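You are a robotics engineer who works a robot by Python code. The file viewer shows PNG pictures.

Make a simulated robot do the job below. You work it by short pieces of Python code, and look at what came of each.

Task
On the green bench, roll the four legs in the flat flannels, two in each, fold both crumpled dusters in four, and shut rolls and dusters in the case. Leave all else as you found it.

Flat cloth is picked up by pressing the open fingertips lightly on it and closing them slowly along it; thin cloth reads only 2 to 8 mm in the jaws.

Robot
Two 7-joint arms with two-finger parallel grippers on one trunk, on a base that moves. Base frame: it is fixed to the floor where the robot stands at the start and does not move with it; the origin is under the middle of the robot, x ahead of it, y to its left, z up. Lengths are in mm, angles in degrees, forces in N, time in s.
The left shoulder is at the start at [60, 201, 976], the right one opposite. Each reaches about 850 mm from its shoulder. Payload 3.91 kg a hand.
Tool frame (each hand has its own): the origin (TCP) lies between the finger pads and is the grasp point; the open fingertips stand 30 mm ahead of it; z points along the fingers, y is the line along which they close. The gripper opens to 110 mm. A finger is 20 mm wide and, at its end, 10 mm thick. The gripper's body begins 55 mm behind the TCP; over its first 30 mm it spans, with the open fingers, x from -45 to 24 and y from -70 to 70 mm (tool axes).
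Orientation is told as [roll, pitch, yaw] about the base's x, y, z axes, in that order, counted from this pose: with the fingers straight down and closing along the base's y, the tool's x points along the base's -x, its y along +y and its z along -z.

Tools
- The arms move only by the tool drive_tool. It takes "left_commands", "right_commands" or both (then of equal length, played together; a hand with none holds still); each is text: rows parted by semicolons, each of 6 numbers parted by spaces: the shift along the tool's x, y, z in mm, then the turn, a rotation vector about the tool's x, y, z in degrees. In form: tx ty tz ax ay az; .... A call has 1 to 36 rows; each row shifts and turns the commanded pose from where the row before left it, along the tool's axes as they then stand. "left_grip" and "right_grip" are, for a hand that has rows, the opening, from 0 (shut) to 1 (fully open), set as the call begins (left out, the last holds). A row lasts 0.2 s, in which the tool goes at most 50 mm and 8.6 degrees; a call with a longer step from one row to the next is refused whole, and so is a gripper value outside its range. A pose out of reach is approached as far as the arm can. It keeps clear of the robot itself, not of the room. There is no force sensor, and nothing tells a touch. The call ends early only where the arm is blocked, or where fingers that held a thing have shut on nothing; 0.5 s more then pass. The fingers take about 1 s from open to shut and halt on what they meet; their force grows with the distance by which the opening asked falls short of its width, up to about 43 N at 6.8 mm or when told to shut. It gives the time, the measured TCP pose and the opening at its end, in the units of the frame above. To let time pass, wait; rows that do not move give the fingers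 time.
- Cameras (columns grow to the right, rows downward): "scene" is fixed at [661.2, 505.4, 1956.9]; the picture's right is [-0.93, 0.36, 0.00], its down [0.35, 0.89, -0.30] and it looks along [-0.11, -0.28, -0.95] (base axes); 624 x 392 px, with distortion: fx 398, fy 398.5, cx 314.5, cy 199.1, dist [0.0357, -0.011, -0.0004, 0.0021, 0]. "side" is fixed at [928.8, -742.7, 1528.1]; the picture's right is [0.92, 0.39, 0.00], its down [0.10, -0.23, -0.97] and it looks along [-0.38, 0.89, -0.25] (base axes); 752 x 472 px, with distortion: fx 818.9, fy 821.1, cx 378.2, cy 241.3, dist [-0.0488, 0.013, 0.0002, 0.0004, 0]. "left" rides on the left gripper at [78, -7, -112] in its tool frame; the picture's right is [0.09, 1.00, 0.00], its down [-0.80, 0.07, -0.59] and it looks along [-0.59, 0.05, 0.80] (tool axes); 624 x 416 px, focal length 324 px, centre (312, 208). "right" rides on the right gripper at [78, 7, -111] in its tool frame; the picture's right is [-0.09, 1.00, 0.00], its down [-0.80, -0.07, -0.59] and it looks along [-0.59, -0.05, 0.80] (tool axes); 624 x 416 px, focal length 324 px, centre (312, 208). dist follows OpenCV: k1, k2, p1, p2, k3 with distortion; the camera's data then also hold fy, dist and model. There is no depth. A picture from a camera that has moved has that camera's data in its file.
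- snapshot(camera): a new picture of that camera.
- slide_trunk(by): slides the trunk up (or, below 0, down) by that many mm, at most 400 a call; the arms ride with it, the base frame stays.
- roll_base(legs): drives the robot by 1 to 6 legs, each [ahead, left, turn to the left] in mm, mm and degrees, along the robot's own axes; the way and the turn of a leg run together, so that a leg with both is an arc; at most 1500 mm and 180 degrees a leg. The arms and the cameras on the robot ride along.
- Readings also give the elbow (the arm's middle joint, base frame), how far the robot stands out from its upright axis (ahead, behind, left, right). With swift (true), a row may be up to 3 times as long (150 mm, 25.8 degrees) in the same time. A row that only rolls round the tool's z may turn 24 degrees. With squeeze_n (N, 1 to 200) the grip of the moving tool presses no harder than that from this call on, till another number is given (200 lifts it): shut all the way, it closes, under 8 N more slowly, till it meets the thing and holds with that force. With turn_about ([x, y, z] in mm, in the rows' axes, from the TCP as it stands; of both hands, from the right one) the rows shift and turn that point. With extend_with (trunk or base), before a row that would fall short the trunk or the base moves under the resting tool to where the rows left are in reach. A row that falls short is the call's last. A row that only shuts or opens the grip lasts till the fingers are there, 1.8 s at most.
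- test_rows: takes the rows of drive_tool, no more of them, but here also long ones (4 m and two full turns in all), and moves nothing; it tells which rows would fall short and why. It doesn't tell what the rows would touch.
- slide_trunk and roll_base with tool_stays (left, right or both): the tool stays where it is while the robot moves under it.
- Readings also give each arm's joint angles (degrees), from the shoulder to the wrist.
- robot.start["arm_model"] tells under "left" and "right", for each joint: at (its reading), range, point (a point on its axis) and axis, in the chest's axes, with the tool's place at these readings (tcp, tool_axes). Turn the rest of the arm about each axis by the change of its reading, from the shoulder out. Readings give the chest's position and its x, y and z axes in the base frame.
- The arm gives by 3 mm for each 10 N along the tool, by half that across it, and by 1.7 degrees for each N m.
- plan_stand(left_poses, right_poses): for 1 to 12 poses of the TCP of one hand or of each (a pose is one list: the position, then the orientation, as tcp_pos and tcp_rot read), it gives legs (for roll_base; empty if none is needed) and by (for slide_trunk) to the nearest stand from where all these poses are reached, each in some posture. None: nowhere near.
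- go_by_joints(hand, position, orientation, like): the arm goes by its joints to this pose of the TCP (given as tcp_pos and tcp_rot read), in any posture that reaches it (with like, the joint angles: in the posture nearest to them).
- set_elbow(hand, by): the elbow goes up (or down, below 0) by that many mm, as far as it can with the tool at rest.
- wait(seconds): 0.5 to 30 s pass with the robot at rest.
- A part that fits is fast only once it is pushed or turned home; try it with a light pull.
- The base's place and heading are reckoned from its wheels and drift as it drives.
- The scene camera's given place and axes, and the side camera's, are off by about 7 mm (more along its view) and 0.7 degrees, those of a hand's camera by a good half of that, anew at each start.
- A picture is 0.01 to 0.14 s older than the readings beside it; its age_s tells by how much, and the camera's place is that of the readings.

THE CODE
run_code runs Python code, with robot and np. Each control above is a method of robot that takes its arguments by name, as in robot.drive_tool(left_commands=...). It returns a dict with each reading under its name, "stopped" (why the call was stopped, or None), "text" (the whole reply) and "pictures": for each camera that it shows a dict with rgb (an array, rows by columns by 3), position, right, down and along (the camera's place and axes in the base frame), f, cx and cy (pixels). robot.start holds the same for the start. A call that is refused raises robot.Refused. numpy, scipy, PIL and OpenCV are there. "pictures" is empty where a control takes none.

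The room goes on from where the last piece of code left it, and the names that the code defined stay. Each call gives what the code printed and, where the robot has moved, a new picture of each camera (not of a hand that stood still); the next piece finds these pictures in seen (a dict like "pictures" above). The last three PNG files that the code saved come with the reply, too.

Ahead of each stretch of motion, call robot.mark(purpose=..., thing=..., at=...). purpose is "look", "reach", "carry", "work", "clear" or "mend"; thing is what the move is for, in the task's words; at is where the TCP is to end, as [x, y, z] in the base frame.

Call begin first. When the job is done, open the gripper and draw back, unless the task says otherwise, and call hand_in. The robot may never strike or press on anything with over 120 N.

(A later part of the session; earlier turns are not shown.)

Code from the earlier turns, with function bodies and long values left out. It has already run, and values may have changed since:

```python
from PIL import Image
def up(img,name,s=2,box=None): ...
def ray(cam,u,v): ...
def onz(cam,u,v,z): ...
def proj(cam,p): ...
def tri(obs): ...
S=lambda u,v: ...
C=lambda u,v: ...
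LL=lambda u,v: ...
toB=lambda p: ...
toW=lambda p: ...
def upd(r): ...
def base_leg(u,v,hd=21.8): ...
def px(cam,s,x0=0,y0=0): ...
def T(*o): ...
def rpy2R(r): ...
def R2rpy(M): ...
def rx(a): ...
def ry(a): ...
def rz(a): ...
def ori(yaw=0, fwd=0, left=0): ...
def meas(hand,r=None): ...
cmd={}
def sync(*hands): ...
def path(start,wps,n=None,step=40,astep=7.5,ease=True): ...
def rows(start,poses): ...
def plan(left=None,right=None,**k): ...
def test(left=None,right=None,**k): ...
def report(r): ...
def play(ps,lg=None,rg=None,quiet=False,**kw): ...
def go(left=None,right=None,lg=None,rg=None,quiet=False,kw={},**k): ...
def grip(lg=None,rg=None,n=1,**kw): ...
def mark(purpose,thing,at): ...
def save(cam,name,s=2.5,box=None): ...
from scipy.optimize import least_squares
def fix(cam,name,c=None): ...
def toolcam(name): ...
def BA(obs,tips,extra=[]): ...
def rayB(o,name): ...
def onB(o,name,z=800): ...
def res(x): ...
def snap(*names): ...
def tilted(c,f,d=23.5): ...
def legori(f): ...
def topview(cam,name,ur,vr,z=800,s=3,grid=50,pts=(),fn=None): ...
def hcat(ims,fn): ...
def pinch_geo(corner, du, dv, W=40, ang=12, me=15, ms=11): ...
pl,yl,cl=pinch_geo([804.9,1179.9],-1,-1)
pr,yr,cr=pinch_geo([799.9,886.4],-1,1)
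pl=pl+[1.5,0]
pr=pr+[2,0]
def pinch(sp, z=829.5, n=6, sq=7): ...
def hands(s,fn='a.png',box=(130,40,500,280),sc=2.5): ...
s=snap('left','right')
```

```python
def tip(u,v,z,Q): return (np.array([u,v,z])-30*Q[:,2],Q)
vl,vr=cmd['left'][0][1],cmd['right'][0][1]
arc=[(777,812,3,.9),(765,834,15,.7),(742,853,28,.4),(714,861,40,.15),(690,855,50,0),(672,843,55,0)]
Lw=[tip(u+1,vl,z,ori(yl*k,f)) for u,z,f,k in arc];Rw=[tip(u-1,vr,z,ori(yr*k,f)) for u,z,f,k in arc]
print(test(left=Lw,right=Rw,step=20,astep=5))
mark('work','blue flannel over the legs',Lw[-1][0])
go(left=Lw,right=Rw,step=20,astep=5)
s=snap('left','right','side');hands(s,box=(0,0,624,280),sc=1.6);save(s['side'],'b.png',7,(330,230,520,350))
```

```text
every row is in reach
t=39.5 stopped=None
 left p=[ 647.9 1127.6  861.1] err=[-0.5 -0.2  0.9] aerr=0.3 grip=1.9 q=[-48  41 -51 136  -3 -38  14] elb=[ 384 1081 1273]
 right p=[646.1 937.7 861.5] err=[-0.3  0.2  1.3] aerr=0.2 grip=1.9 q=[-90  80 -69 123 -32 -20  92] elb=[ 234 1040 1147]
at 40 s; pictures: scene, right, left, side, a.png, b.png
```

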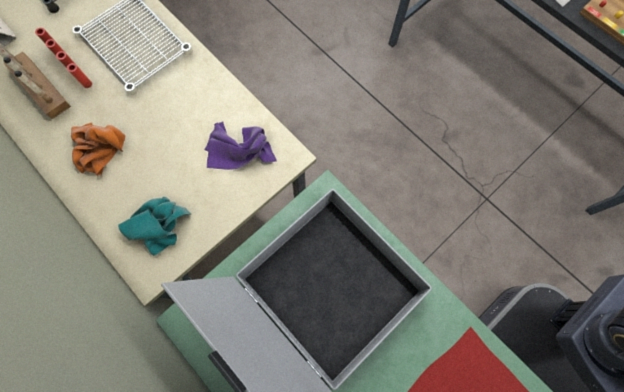

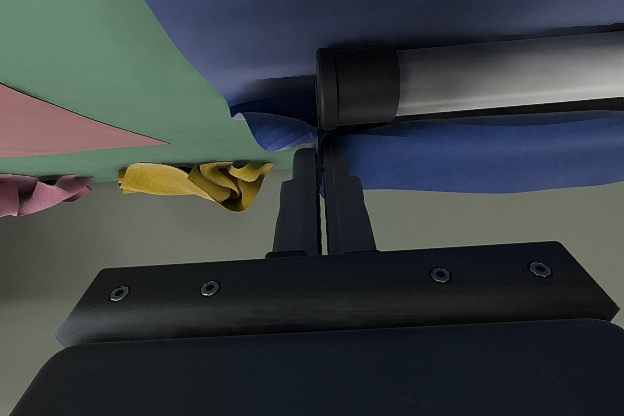

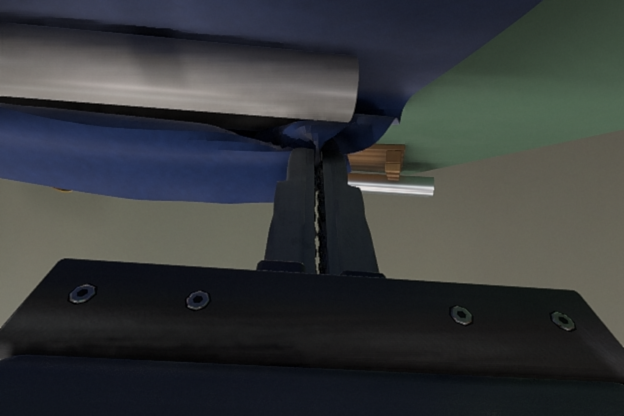

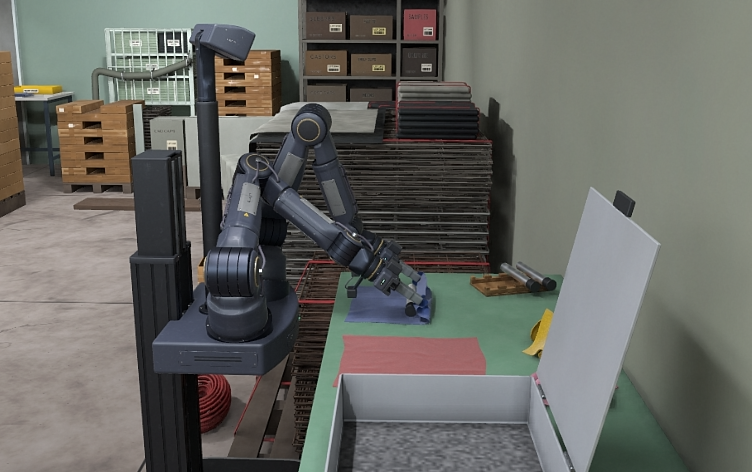

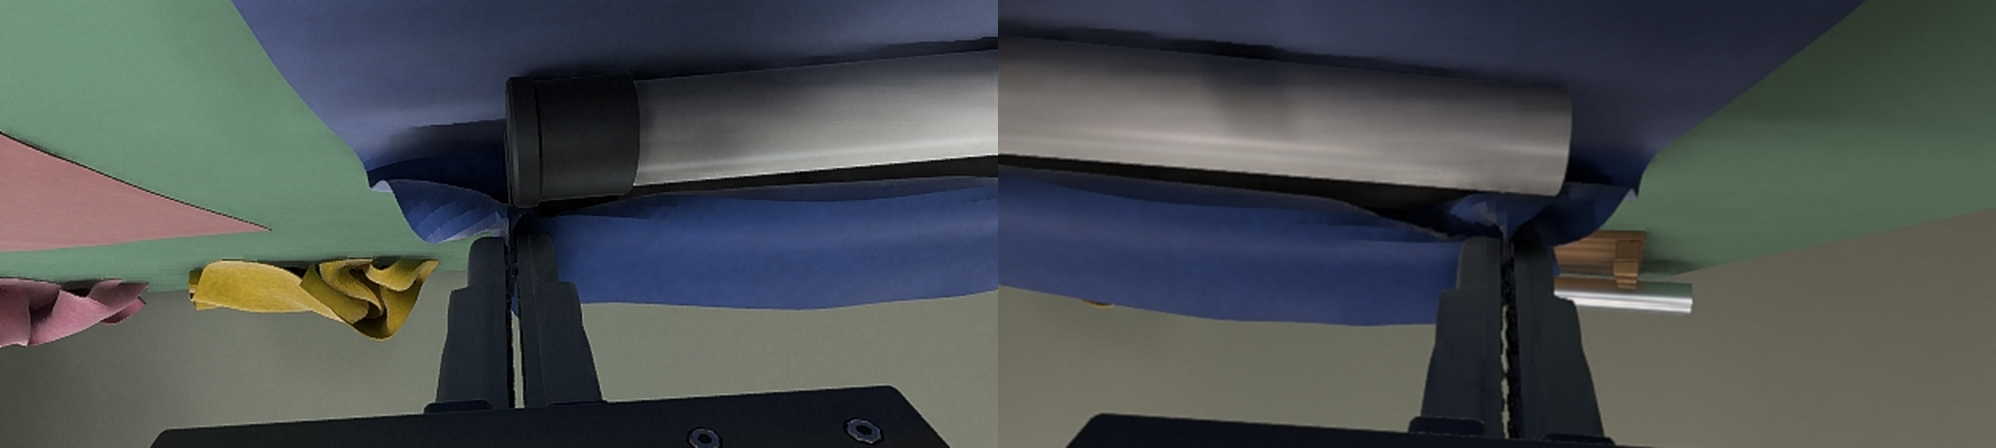

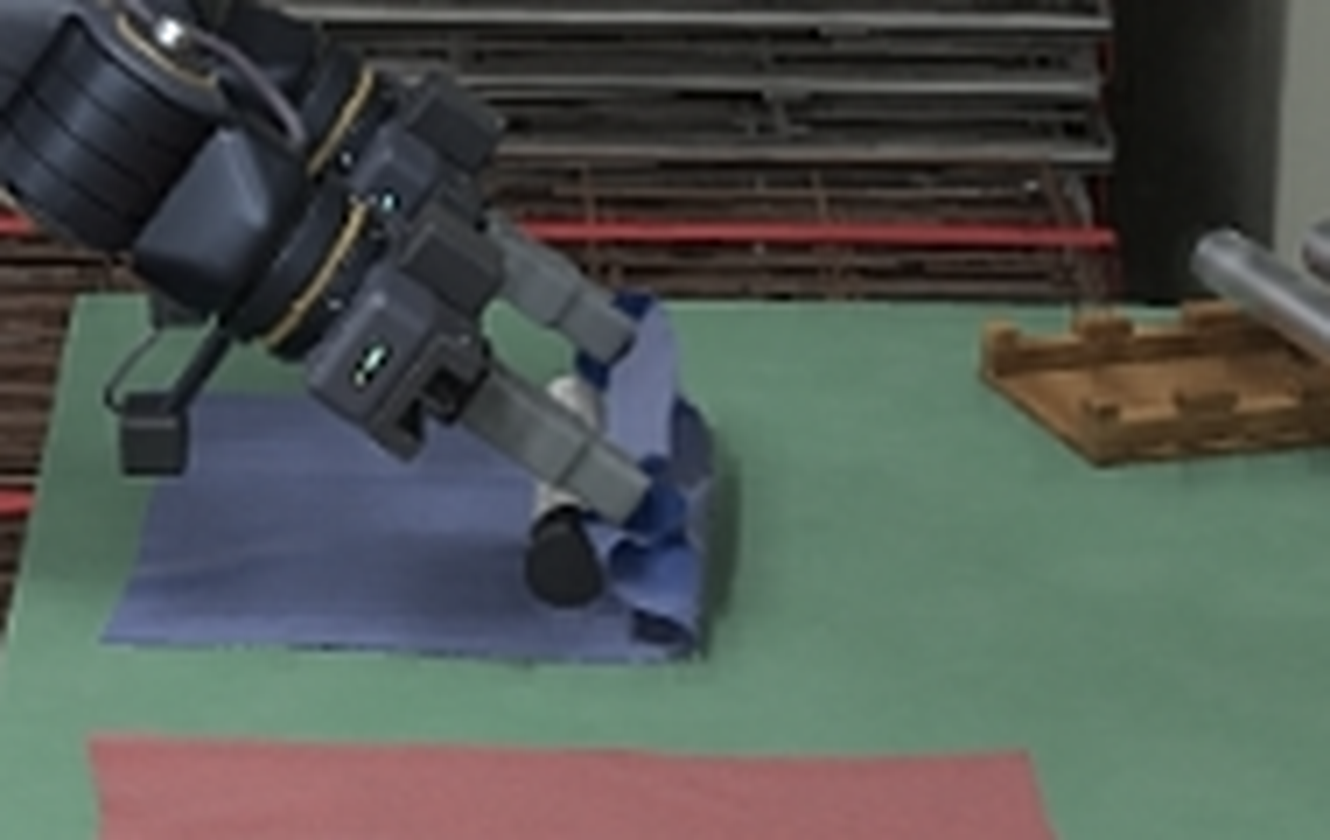

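```python
Lw=[tip(652,vl,844,ori(0,55))];Rw=[tip(650,vr,845,ori(0,55))]
print(test(left=Lw,right=Rw,step=10))
mark('work','blue flannel over the legs',Lw[-1][0])
go(left=Lw,right=Rw,step=10)
s=snap('side');save(s['side'],'c.png',7,(330,230,520,350))
mark('clear','blue flannel',Lw[-1][0])
grip(lg=30,rg=30,n=3)
s=snap('left','right','side');hands(s,box=(0,0,624,280),sc=1.6);save(s['side'],'b.png',7,(330,230,520,350))
```

```text
every row is in reach
t=40.8 stopped=None
 left p=[ 627.  1127.5  861.9] err=[-0.4 -0.4  0.7] aerr=0.2 grip=1.9 q=[-50  40 -52 140  -2 -40  13] elb=[ 375 1082 1277]
 right p=[625.  937.2 863. ] err=[-0.4 -0.3  0.8] aerr=0.2 grip=1.9 q=[-93  79 -68 126 -30 -19  90] elb=[ 215 1037 1151]
t=42.2 stopped=None
 left p=[ 626.9 1128.3  862. ] err=[-0.5  0.4  0.8] aerr=0.3 grip=30.1 q=[-50  40 -52 140  -2 -40  13] elb=[ 374 1084 1278]
 right p=[625.2 937.1 863.2] err=[-0.2 -0.4  1. ] aerr=0.3 grip=30.1 q=[-93  79 -68 126 -30 -19  90] elb=[ 215 1037 1152]
at 42 s; pictures: scene, right, left, side, c.png, a.png, b.png
```

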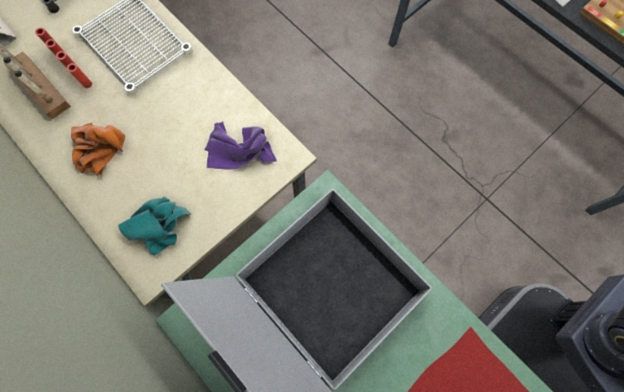

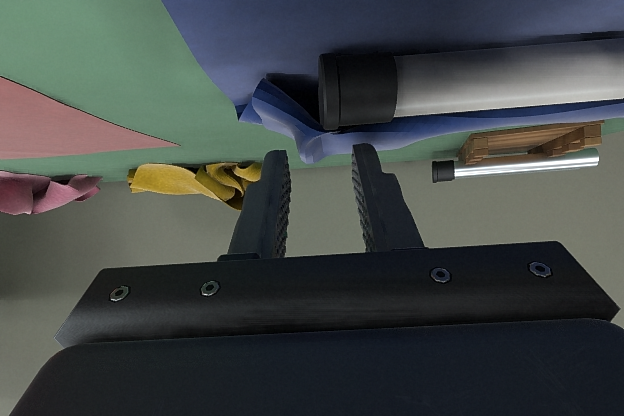

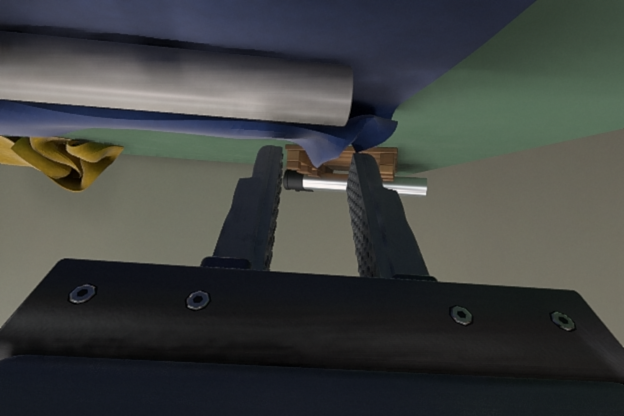

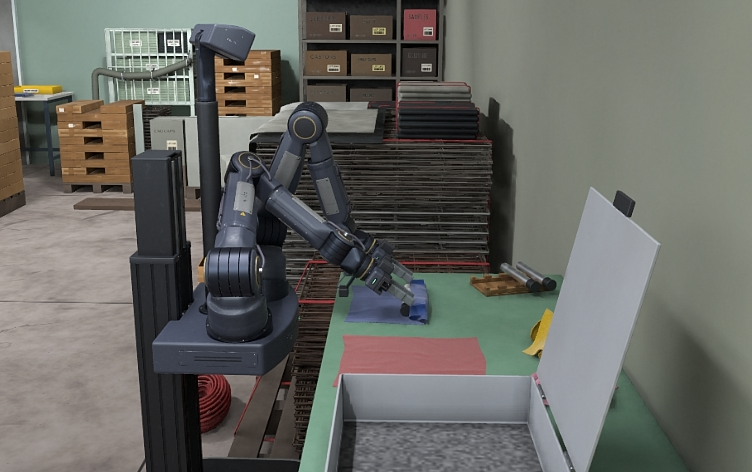

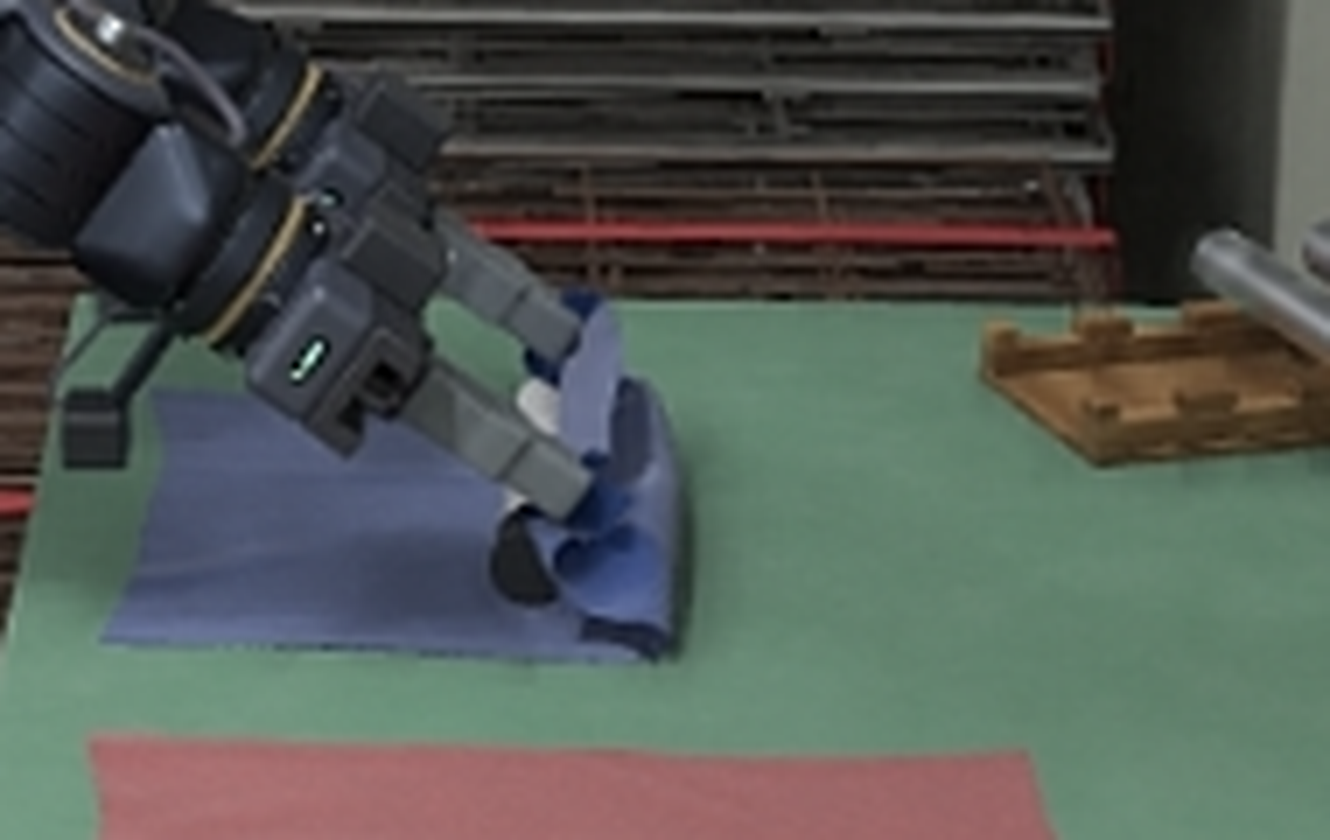

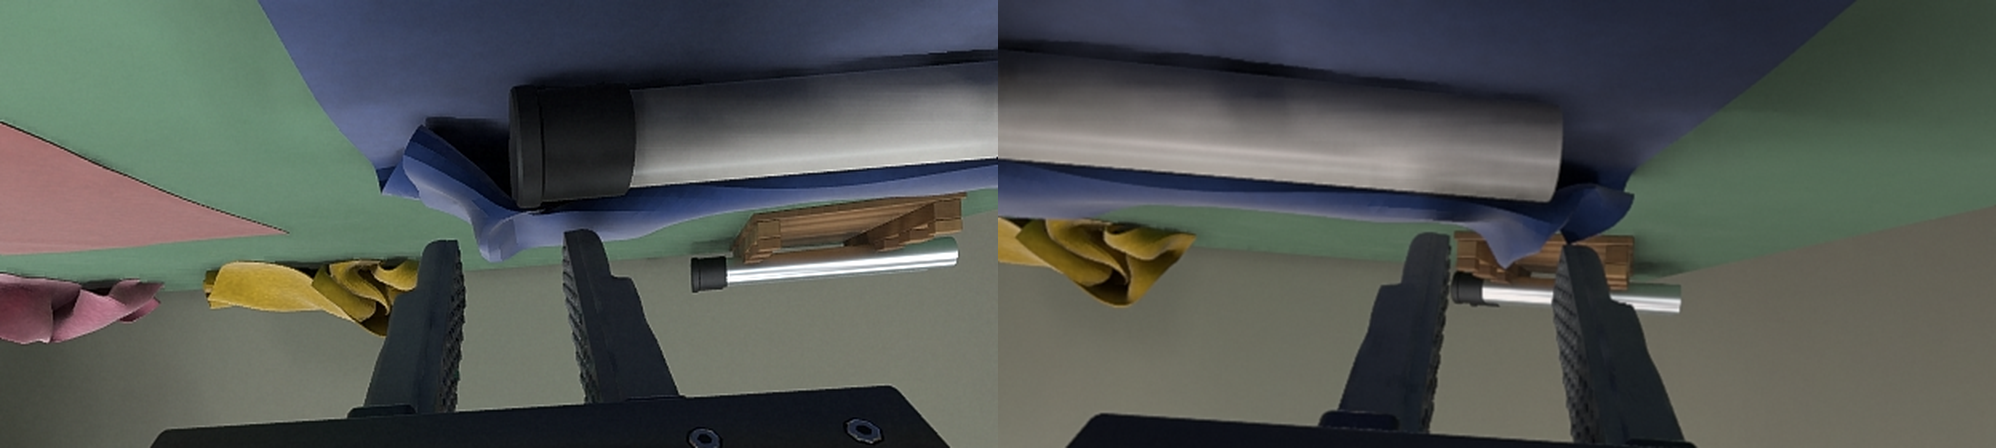

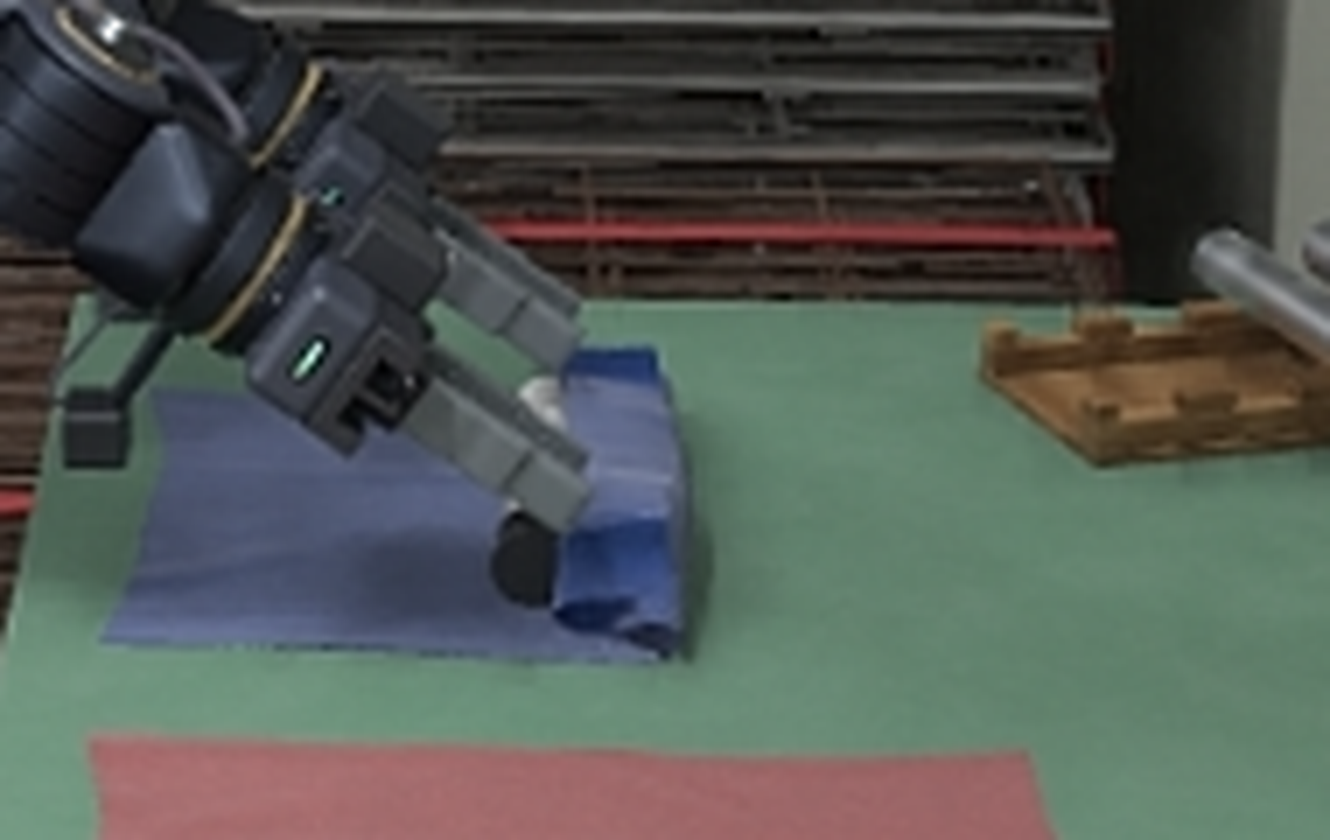

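```python
s=snap('left','right','side')
Rr=px(s['right'],1);Lr=px(s['left'],1)
def cyl(obs,z,r,u0,v):
    def res(x):
        e=[]
        for cn,o in obs:
            o_,r_=rayB(o,cn);d=np.array([x[1],1,0]);d/=np.linalg.norm(d);n=np.cross(d,r_);n/=np.linalg.norm(n);e.append(abs((o_-[x[0],v,x[2]])@n)-r)
        return e+[(x[2]-z)*.3]
    so=least_squares(res,[u0,0,z]);return so.x,so.fun
print(cyl([('right',Rr(400,55)),('right',Rr(400,117)),('right',Rr(620,39)),('right',Rr(620,100)),('left',Lr(340,62)),('left',Lr(340,125)),('left',Lr(5,33)),('left',Lr(5,100))],815,12.5,631,1037))
save(s['right'],'a.png',4,(180,20,624,200));save(s['left'],'b.png',4,(0,20,444,200));save(s['side'],'c.png',14,(380,265,450,335))
```

```text
(array([637.9,  -0. , 814.9]), array([ 0.7,  0.2, -1.4,  0.9,  0.3, -1.2,  0.2, -0.1, -0. ]))
at 42 s; pictures: a.png, b.png, c.png
```

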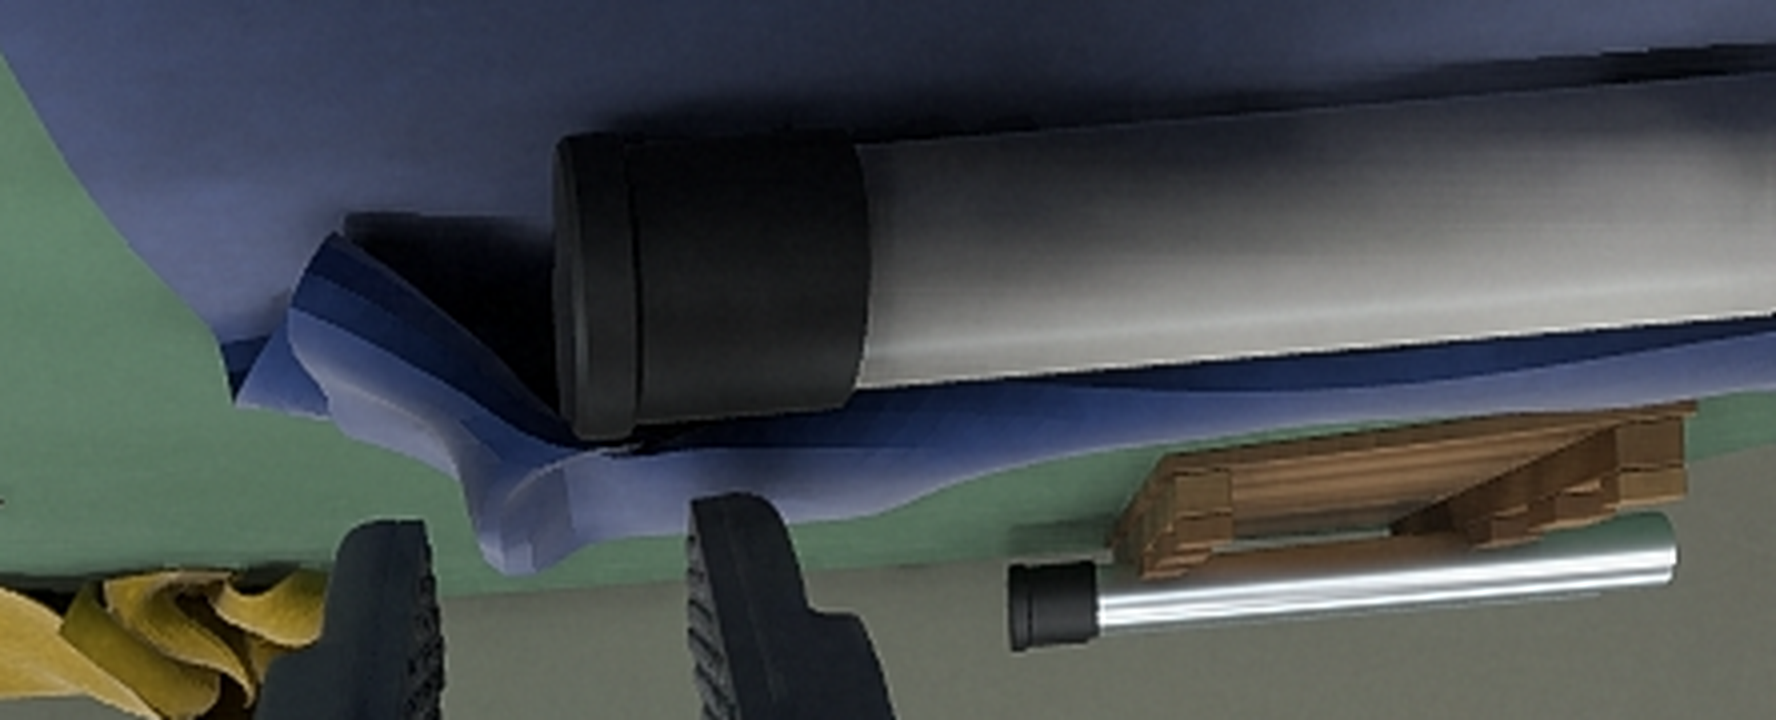

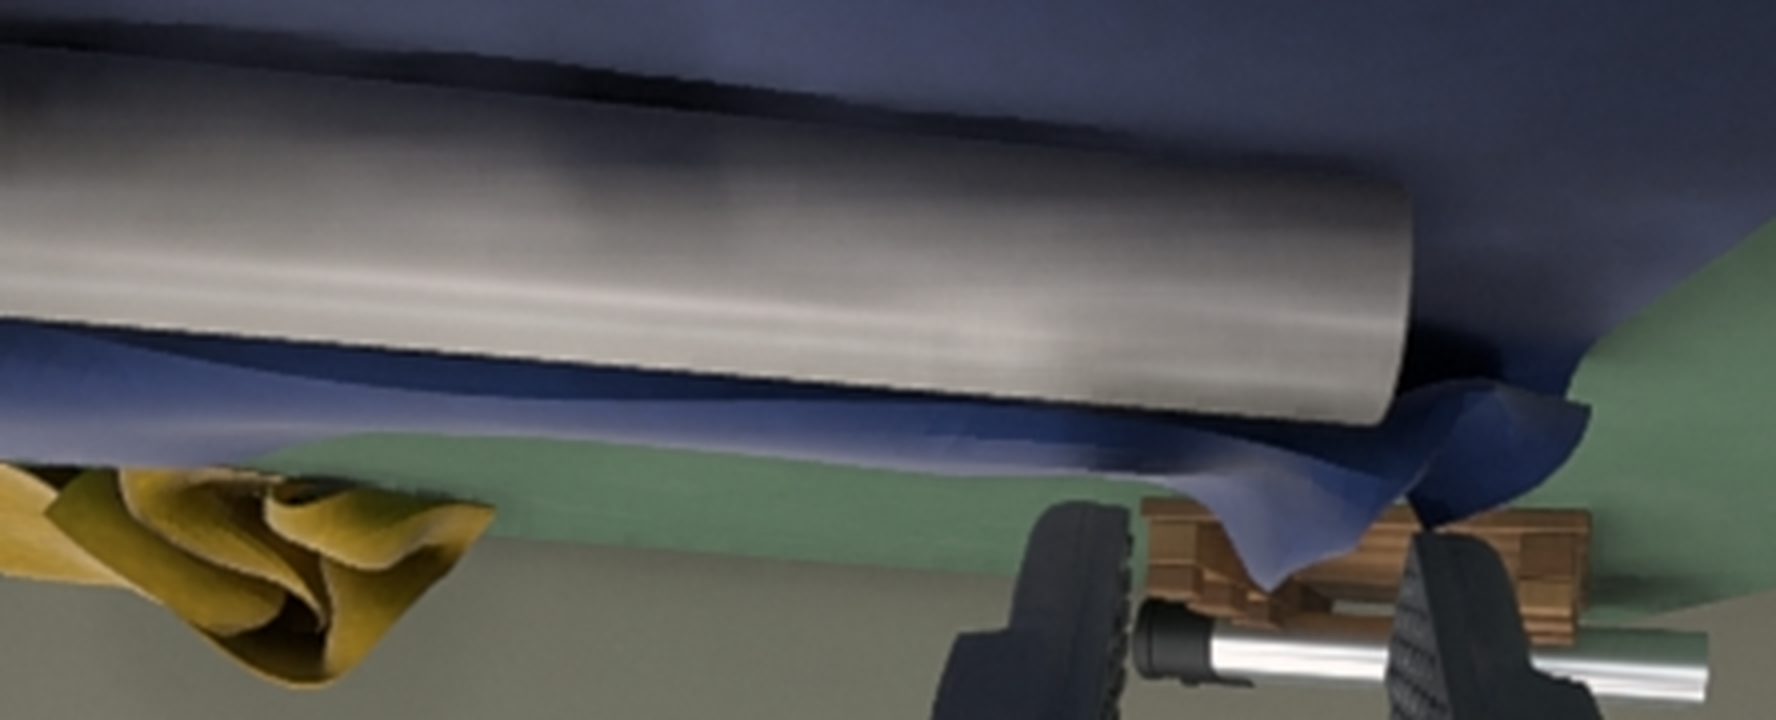

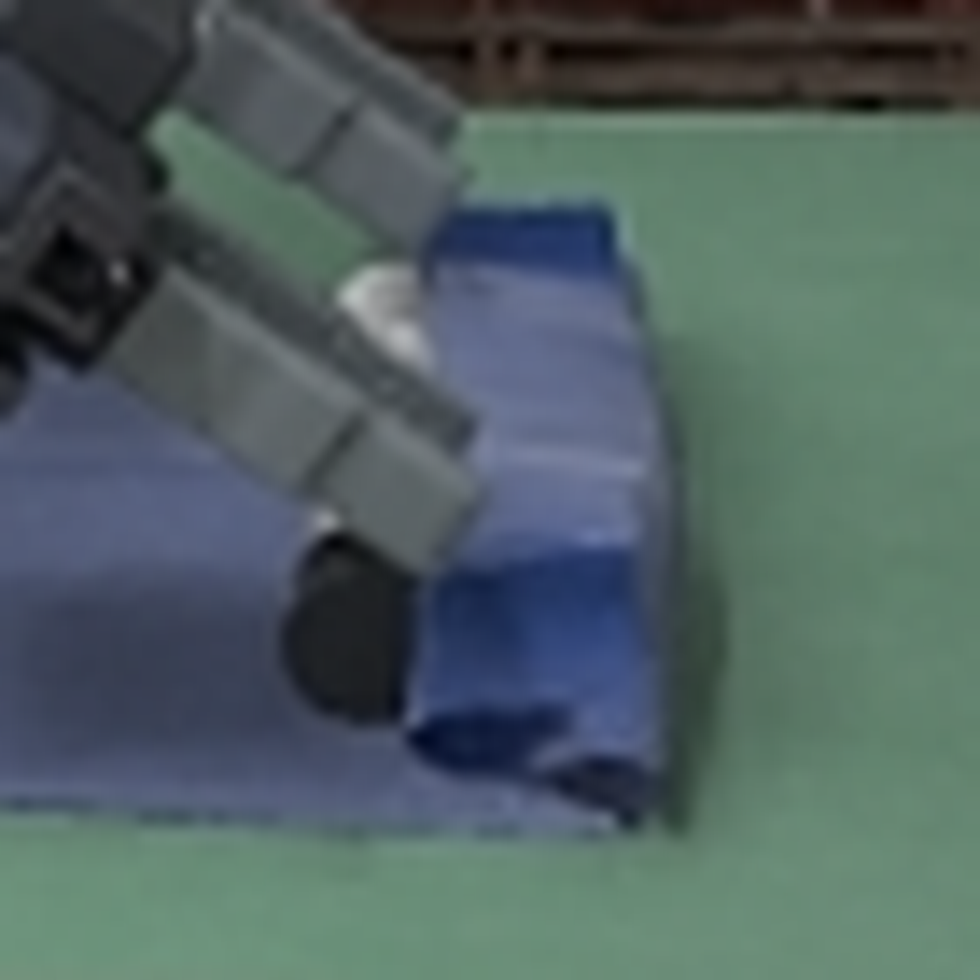

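```python
Lw=[tip(655,vl,858,ori(0,48)),tip(686,vl,870,ori(0,0))];Rw=[tip(653,vr,859,ori(0,48)),tip(686,vr,870,ori(0,0))]
print(test(left=Lw,right=Rw))
mark('mend','blue flannel hem',Lw[-1][0])
go(left=Lw,right=Rw)
s2=snap('left','right','side')
hands(s2,box=(60,20,560,280),sc=2);save(s2['side'],'c.png',14,(380,265,450,335))
```

```text
every row is in reach
t=44.7 stopped=None
 left p=[ 685.6 1127.1  900.9] err=[-0.4 -0.7  0.9] aerr=0.1 grip=30.1 q=[-33  39 -39  89   3  60   1] elb=[ 413 1129 1264]
 right p=[685.7 936.4 900.5] err=[-0.3 -1.1  0.5] aerr=0.3 grip=30.1 q=[-29  47  -4  77 -16  66  33] elb=[ 445  779 1234]
at 45 s; pictures: scene, right, left, side, a.png, c.png
```

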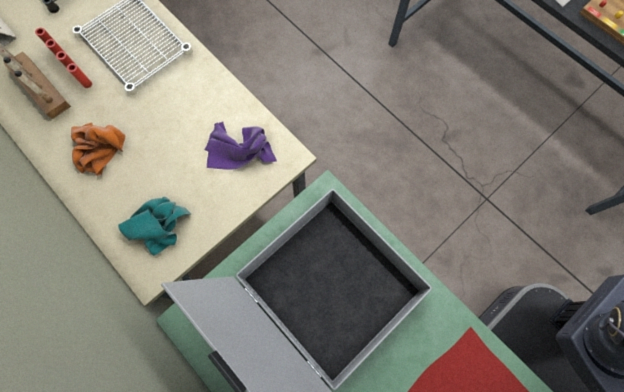

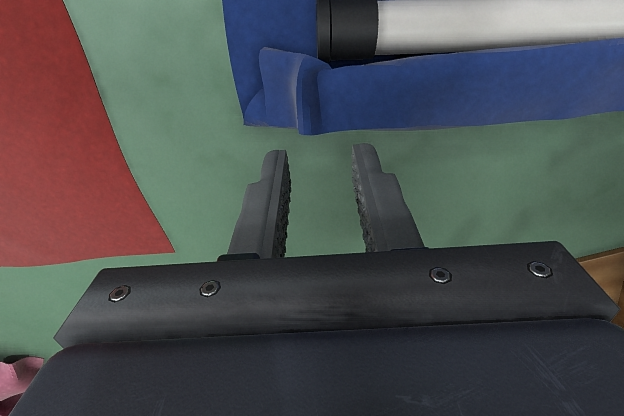

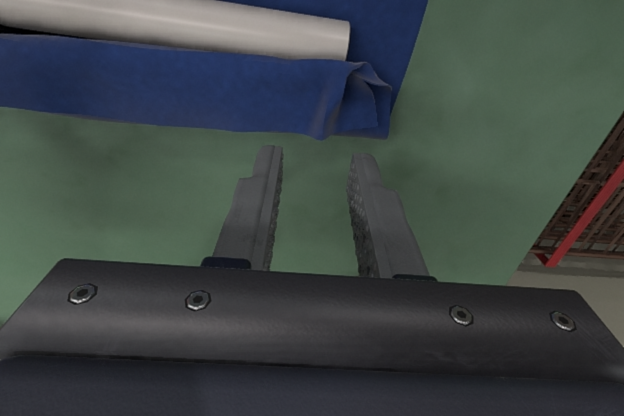

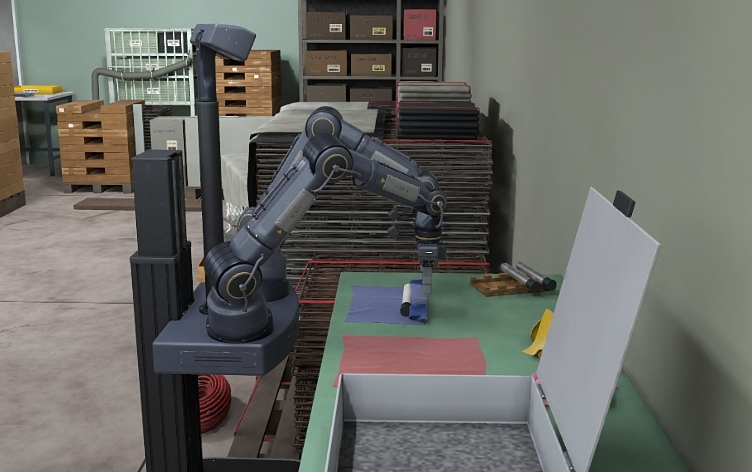

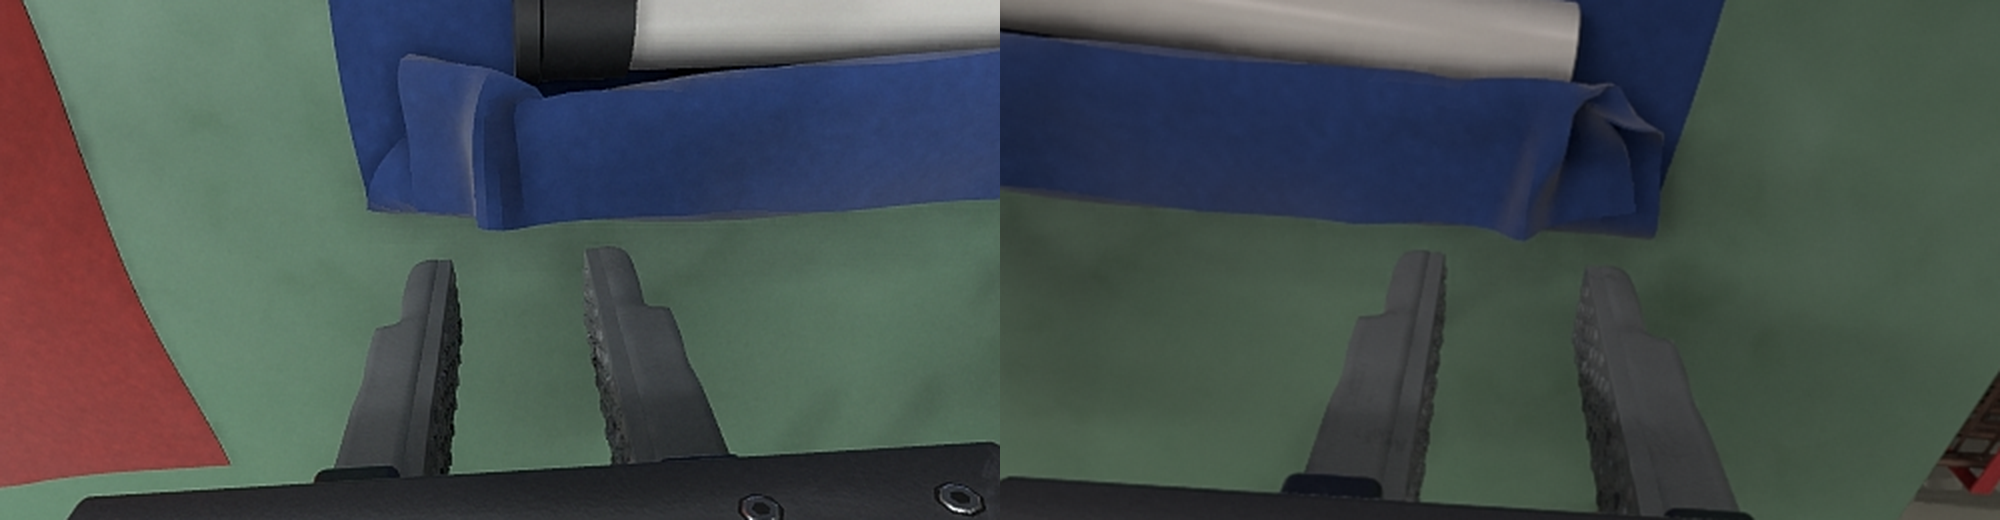

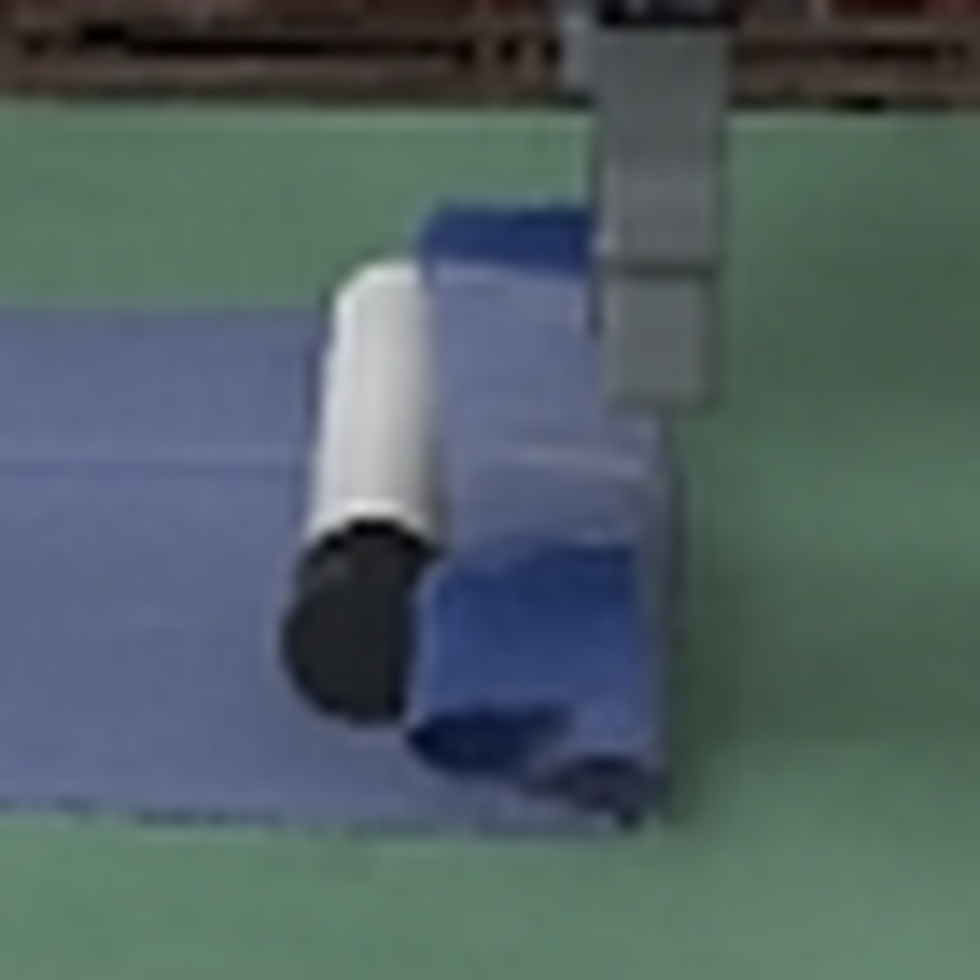

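```python
def TB(*obs):
    p,e=tri([(fix(o[0],n),o[1],o[2]) for n,o in obs]);return toB(p),e
Ra=px(s['right'],4,180,20);La=px(s['left'],4,0,20);Rb=px(s2['right'],2,60,20);Lb=px(s2['left'],2,60,20);Sc=px(s2['side'],14,380,265)
print('R ridge end',TB(('right',Ra(512,575)),('right',Rb(492,230))), TB(('right',Rb(492,230)),('side',Sc(635,550))))
print('L ridge end',TB(('left',La(1270,590)),('left',Lb(525,240))), TB(('left',Lb(525,240)),('side',Sc(612,210))))
print('R fold corner',TB(('right',Ra(338,235)),('right',Rb(408,55))))
print('L fold corner',TB(('left',La(1590,405)),('left',Lb(663,133))))
for z in (830,835): print([onB(Rb(*x),'right',z) for x in [(540,222),(800,208),(440,212),(475,215)]],[onB(Lb(*x),'left',z) for x in [(480,226),(250,208),(633,213),(560,222)]])
save(s2['right'],'a.png',7,(220,20,400,160));save(s2['left'],'b.png',7,(240,30,420,170))
```

```text
R ridge end (array([682.2, 929.6, 840.7]), [0.1, 0.1]) (array([683.2, 929.5, 837.7]), [0.2, 0.2])
L ridge end (array([ 684.7, 1130.7,  839.6]), [0.2, 0.2]) (array([ 686.4, 1131.1,  837.5]), [0.8, 0.8])
R fold corner (array([642.8, 911.5, 804.5]), [2.6, 2.6])
L fold corner (array([ 660.1, 1166.9,  816.5]), [0.4, 0.4])
[array([685.6, 943.4, 830. ]), array([ 687.7, 1018.5,  830. ]), array([680. , 914.7, 830. ]), array([681.8, 924.7, 830. ])] [array([ 686. , 1118.6,  830. ]), array([ 686.3, 1055.1,  830. ]), array([ 678.4, 1160.5,  830. ]), array([ 682.8, 1140.8,  830. ])]
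[array([683.4, 943.2, 835. ]), array([ 685.5, 1016.3,  835. ]), array([678. , 915.3, 835. ]), array([679.7, 925.1, 835. ])] [array([ 683.8, 1118.6,  835. ]), array([ 684.1, 1056.9,  835. ]), array([ 676.4, 1159.3,  835. ]), array([ 680.7, 1140.1,  835. ])]
at 45 s; pictures: a.png, b.png
```

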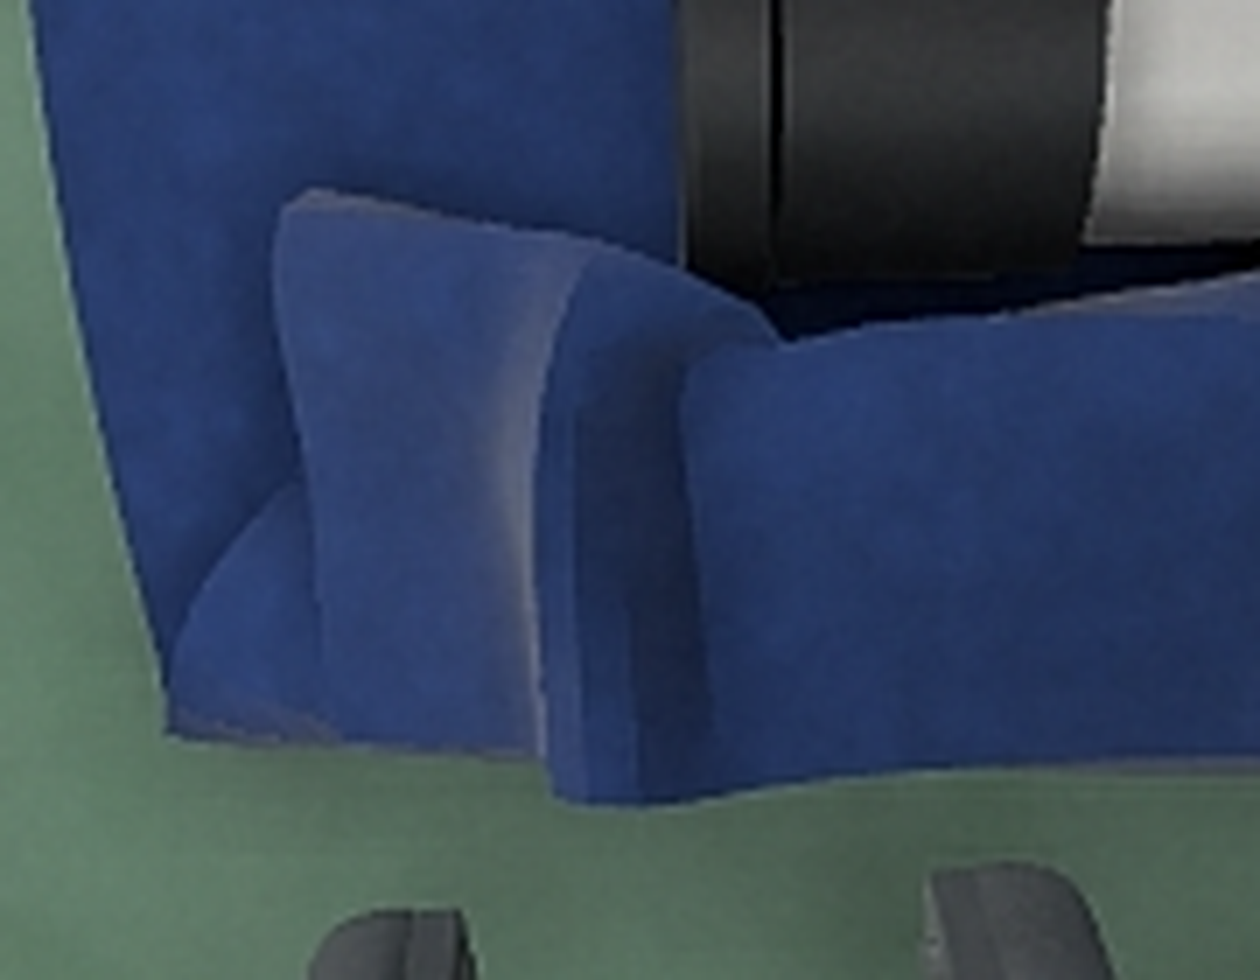

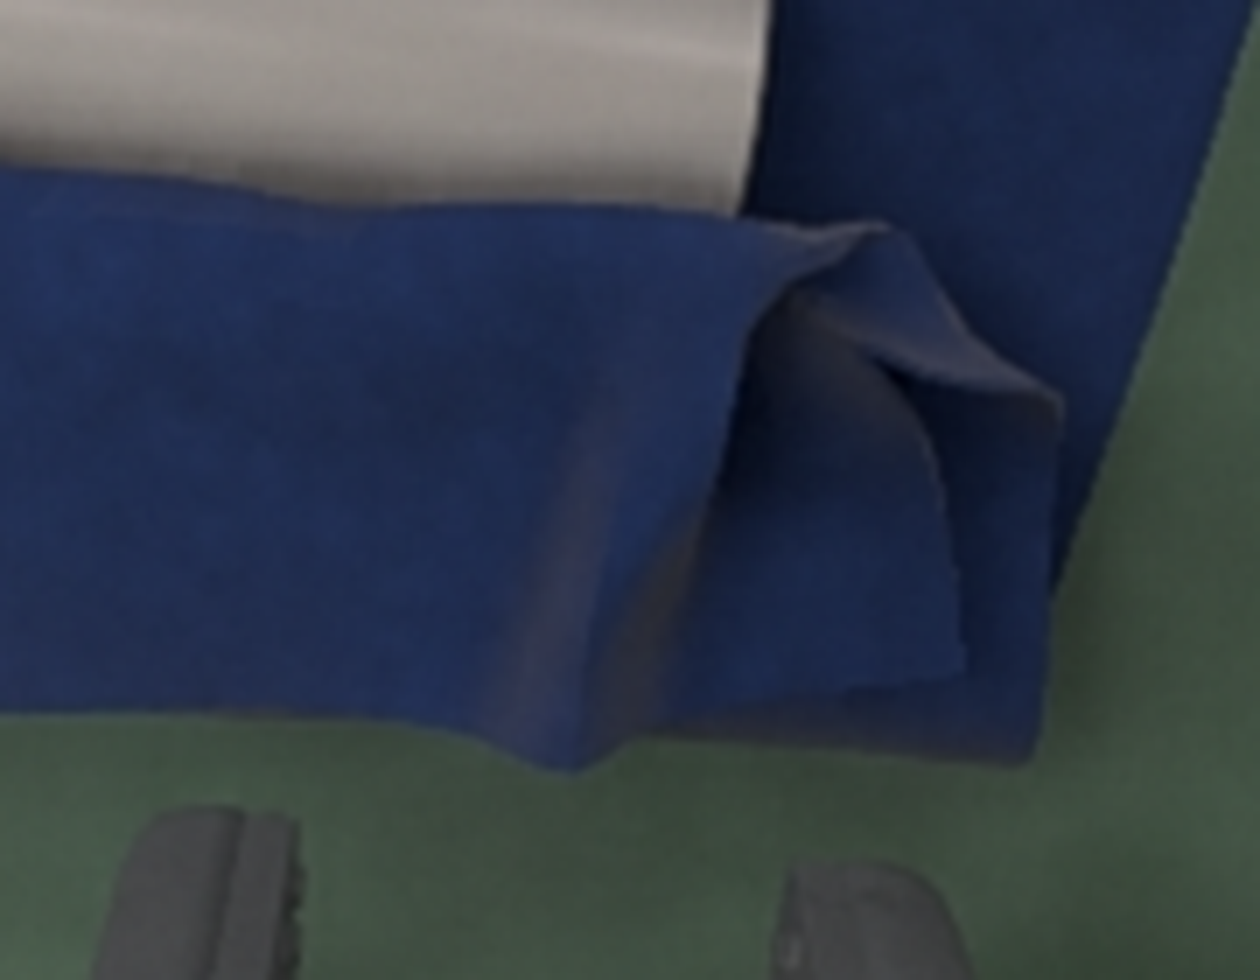

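```python
Lw=[tip(686.5,1131.5,850,ori(0)),tip(686.8,1131.5,828.8,ori(0))];Rw=[tip(684.5,930.5,850,ori(0)),tip(684.5,930.5,831.7,ori(0))]
mark('mend','blue flannel hem',Lw[-1][0])
go(left=Lw,right=Rw,step=15)
s3=snap('left','right');hands(s3,'a.png',box=(200,70,440,230),sc=4)
grip(lg=0,rg=0,n=2,squeeze_n=20)
s3=snap('left','right');hands(s3,'b.png',box=(200,70,440,230),sc=4)
```

```text
t=46.6 stopped=None
 left p=[ 686.  1131.3  859.8] err=[-0.8 -0.2  1. ] aerr=0.1 grip=30.1 q=[-30  42 -37  91   5  53  -1] elb=[ 432 1126 1251]
 right p=[684.2 930.2 862.9] err=[-0.3 -0.3  1.2] aerr=0.3 grip=30.1 q=[-28  49  -5  80 -17  60  33] elb=[ 455  781 1225]
t=49.3 stopped=None
 left p=[ 686.3 1131.   860.2] err=[-0.5 -0.5  1.4] aerr=0.1 grip=0.0 q=[-30  42 -37  91   5  54  -1] elb=[ 432 1127 1251]
 right p=[683.9 929.9 863.1] err=[-0.6 -0.6  1.4] aerr=0.2 grip=5.8 q=[-28  49  -5  80 -17  60  33] elb=[ 455  782 1225]
at 49 s; pictures: scene, right, left, side, a.png, b.png
```

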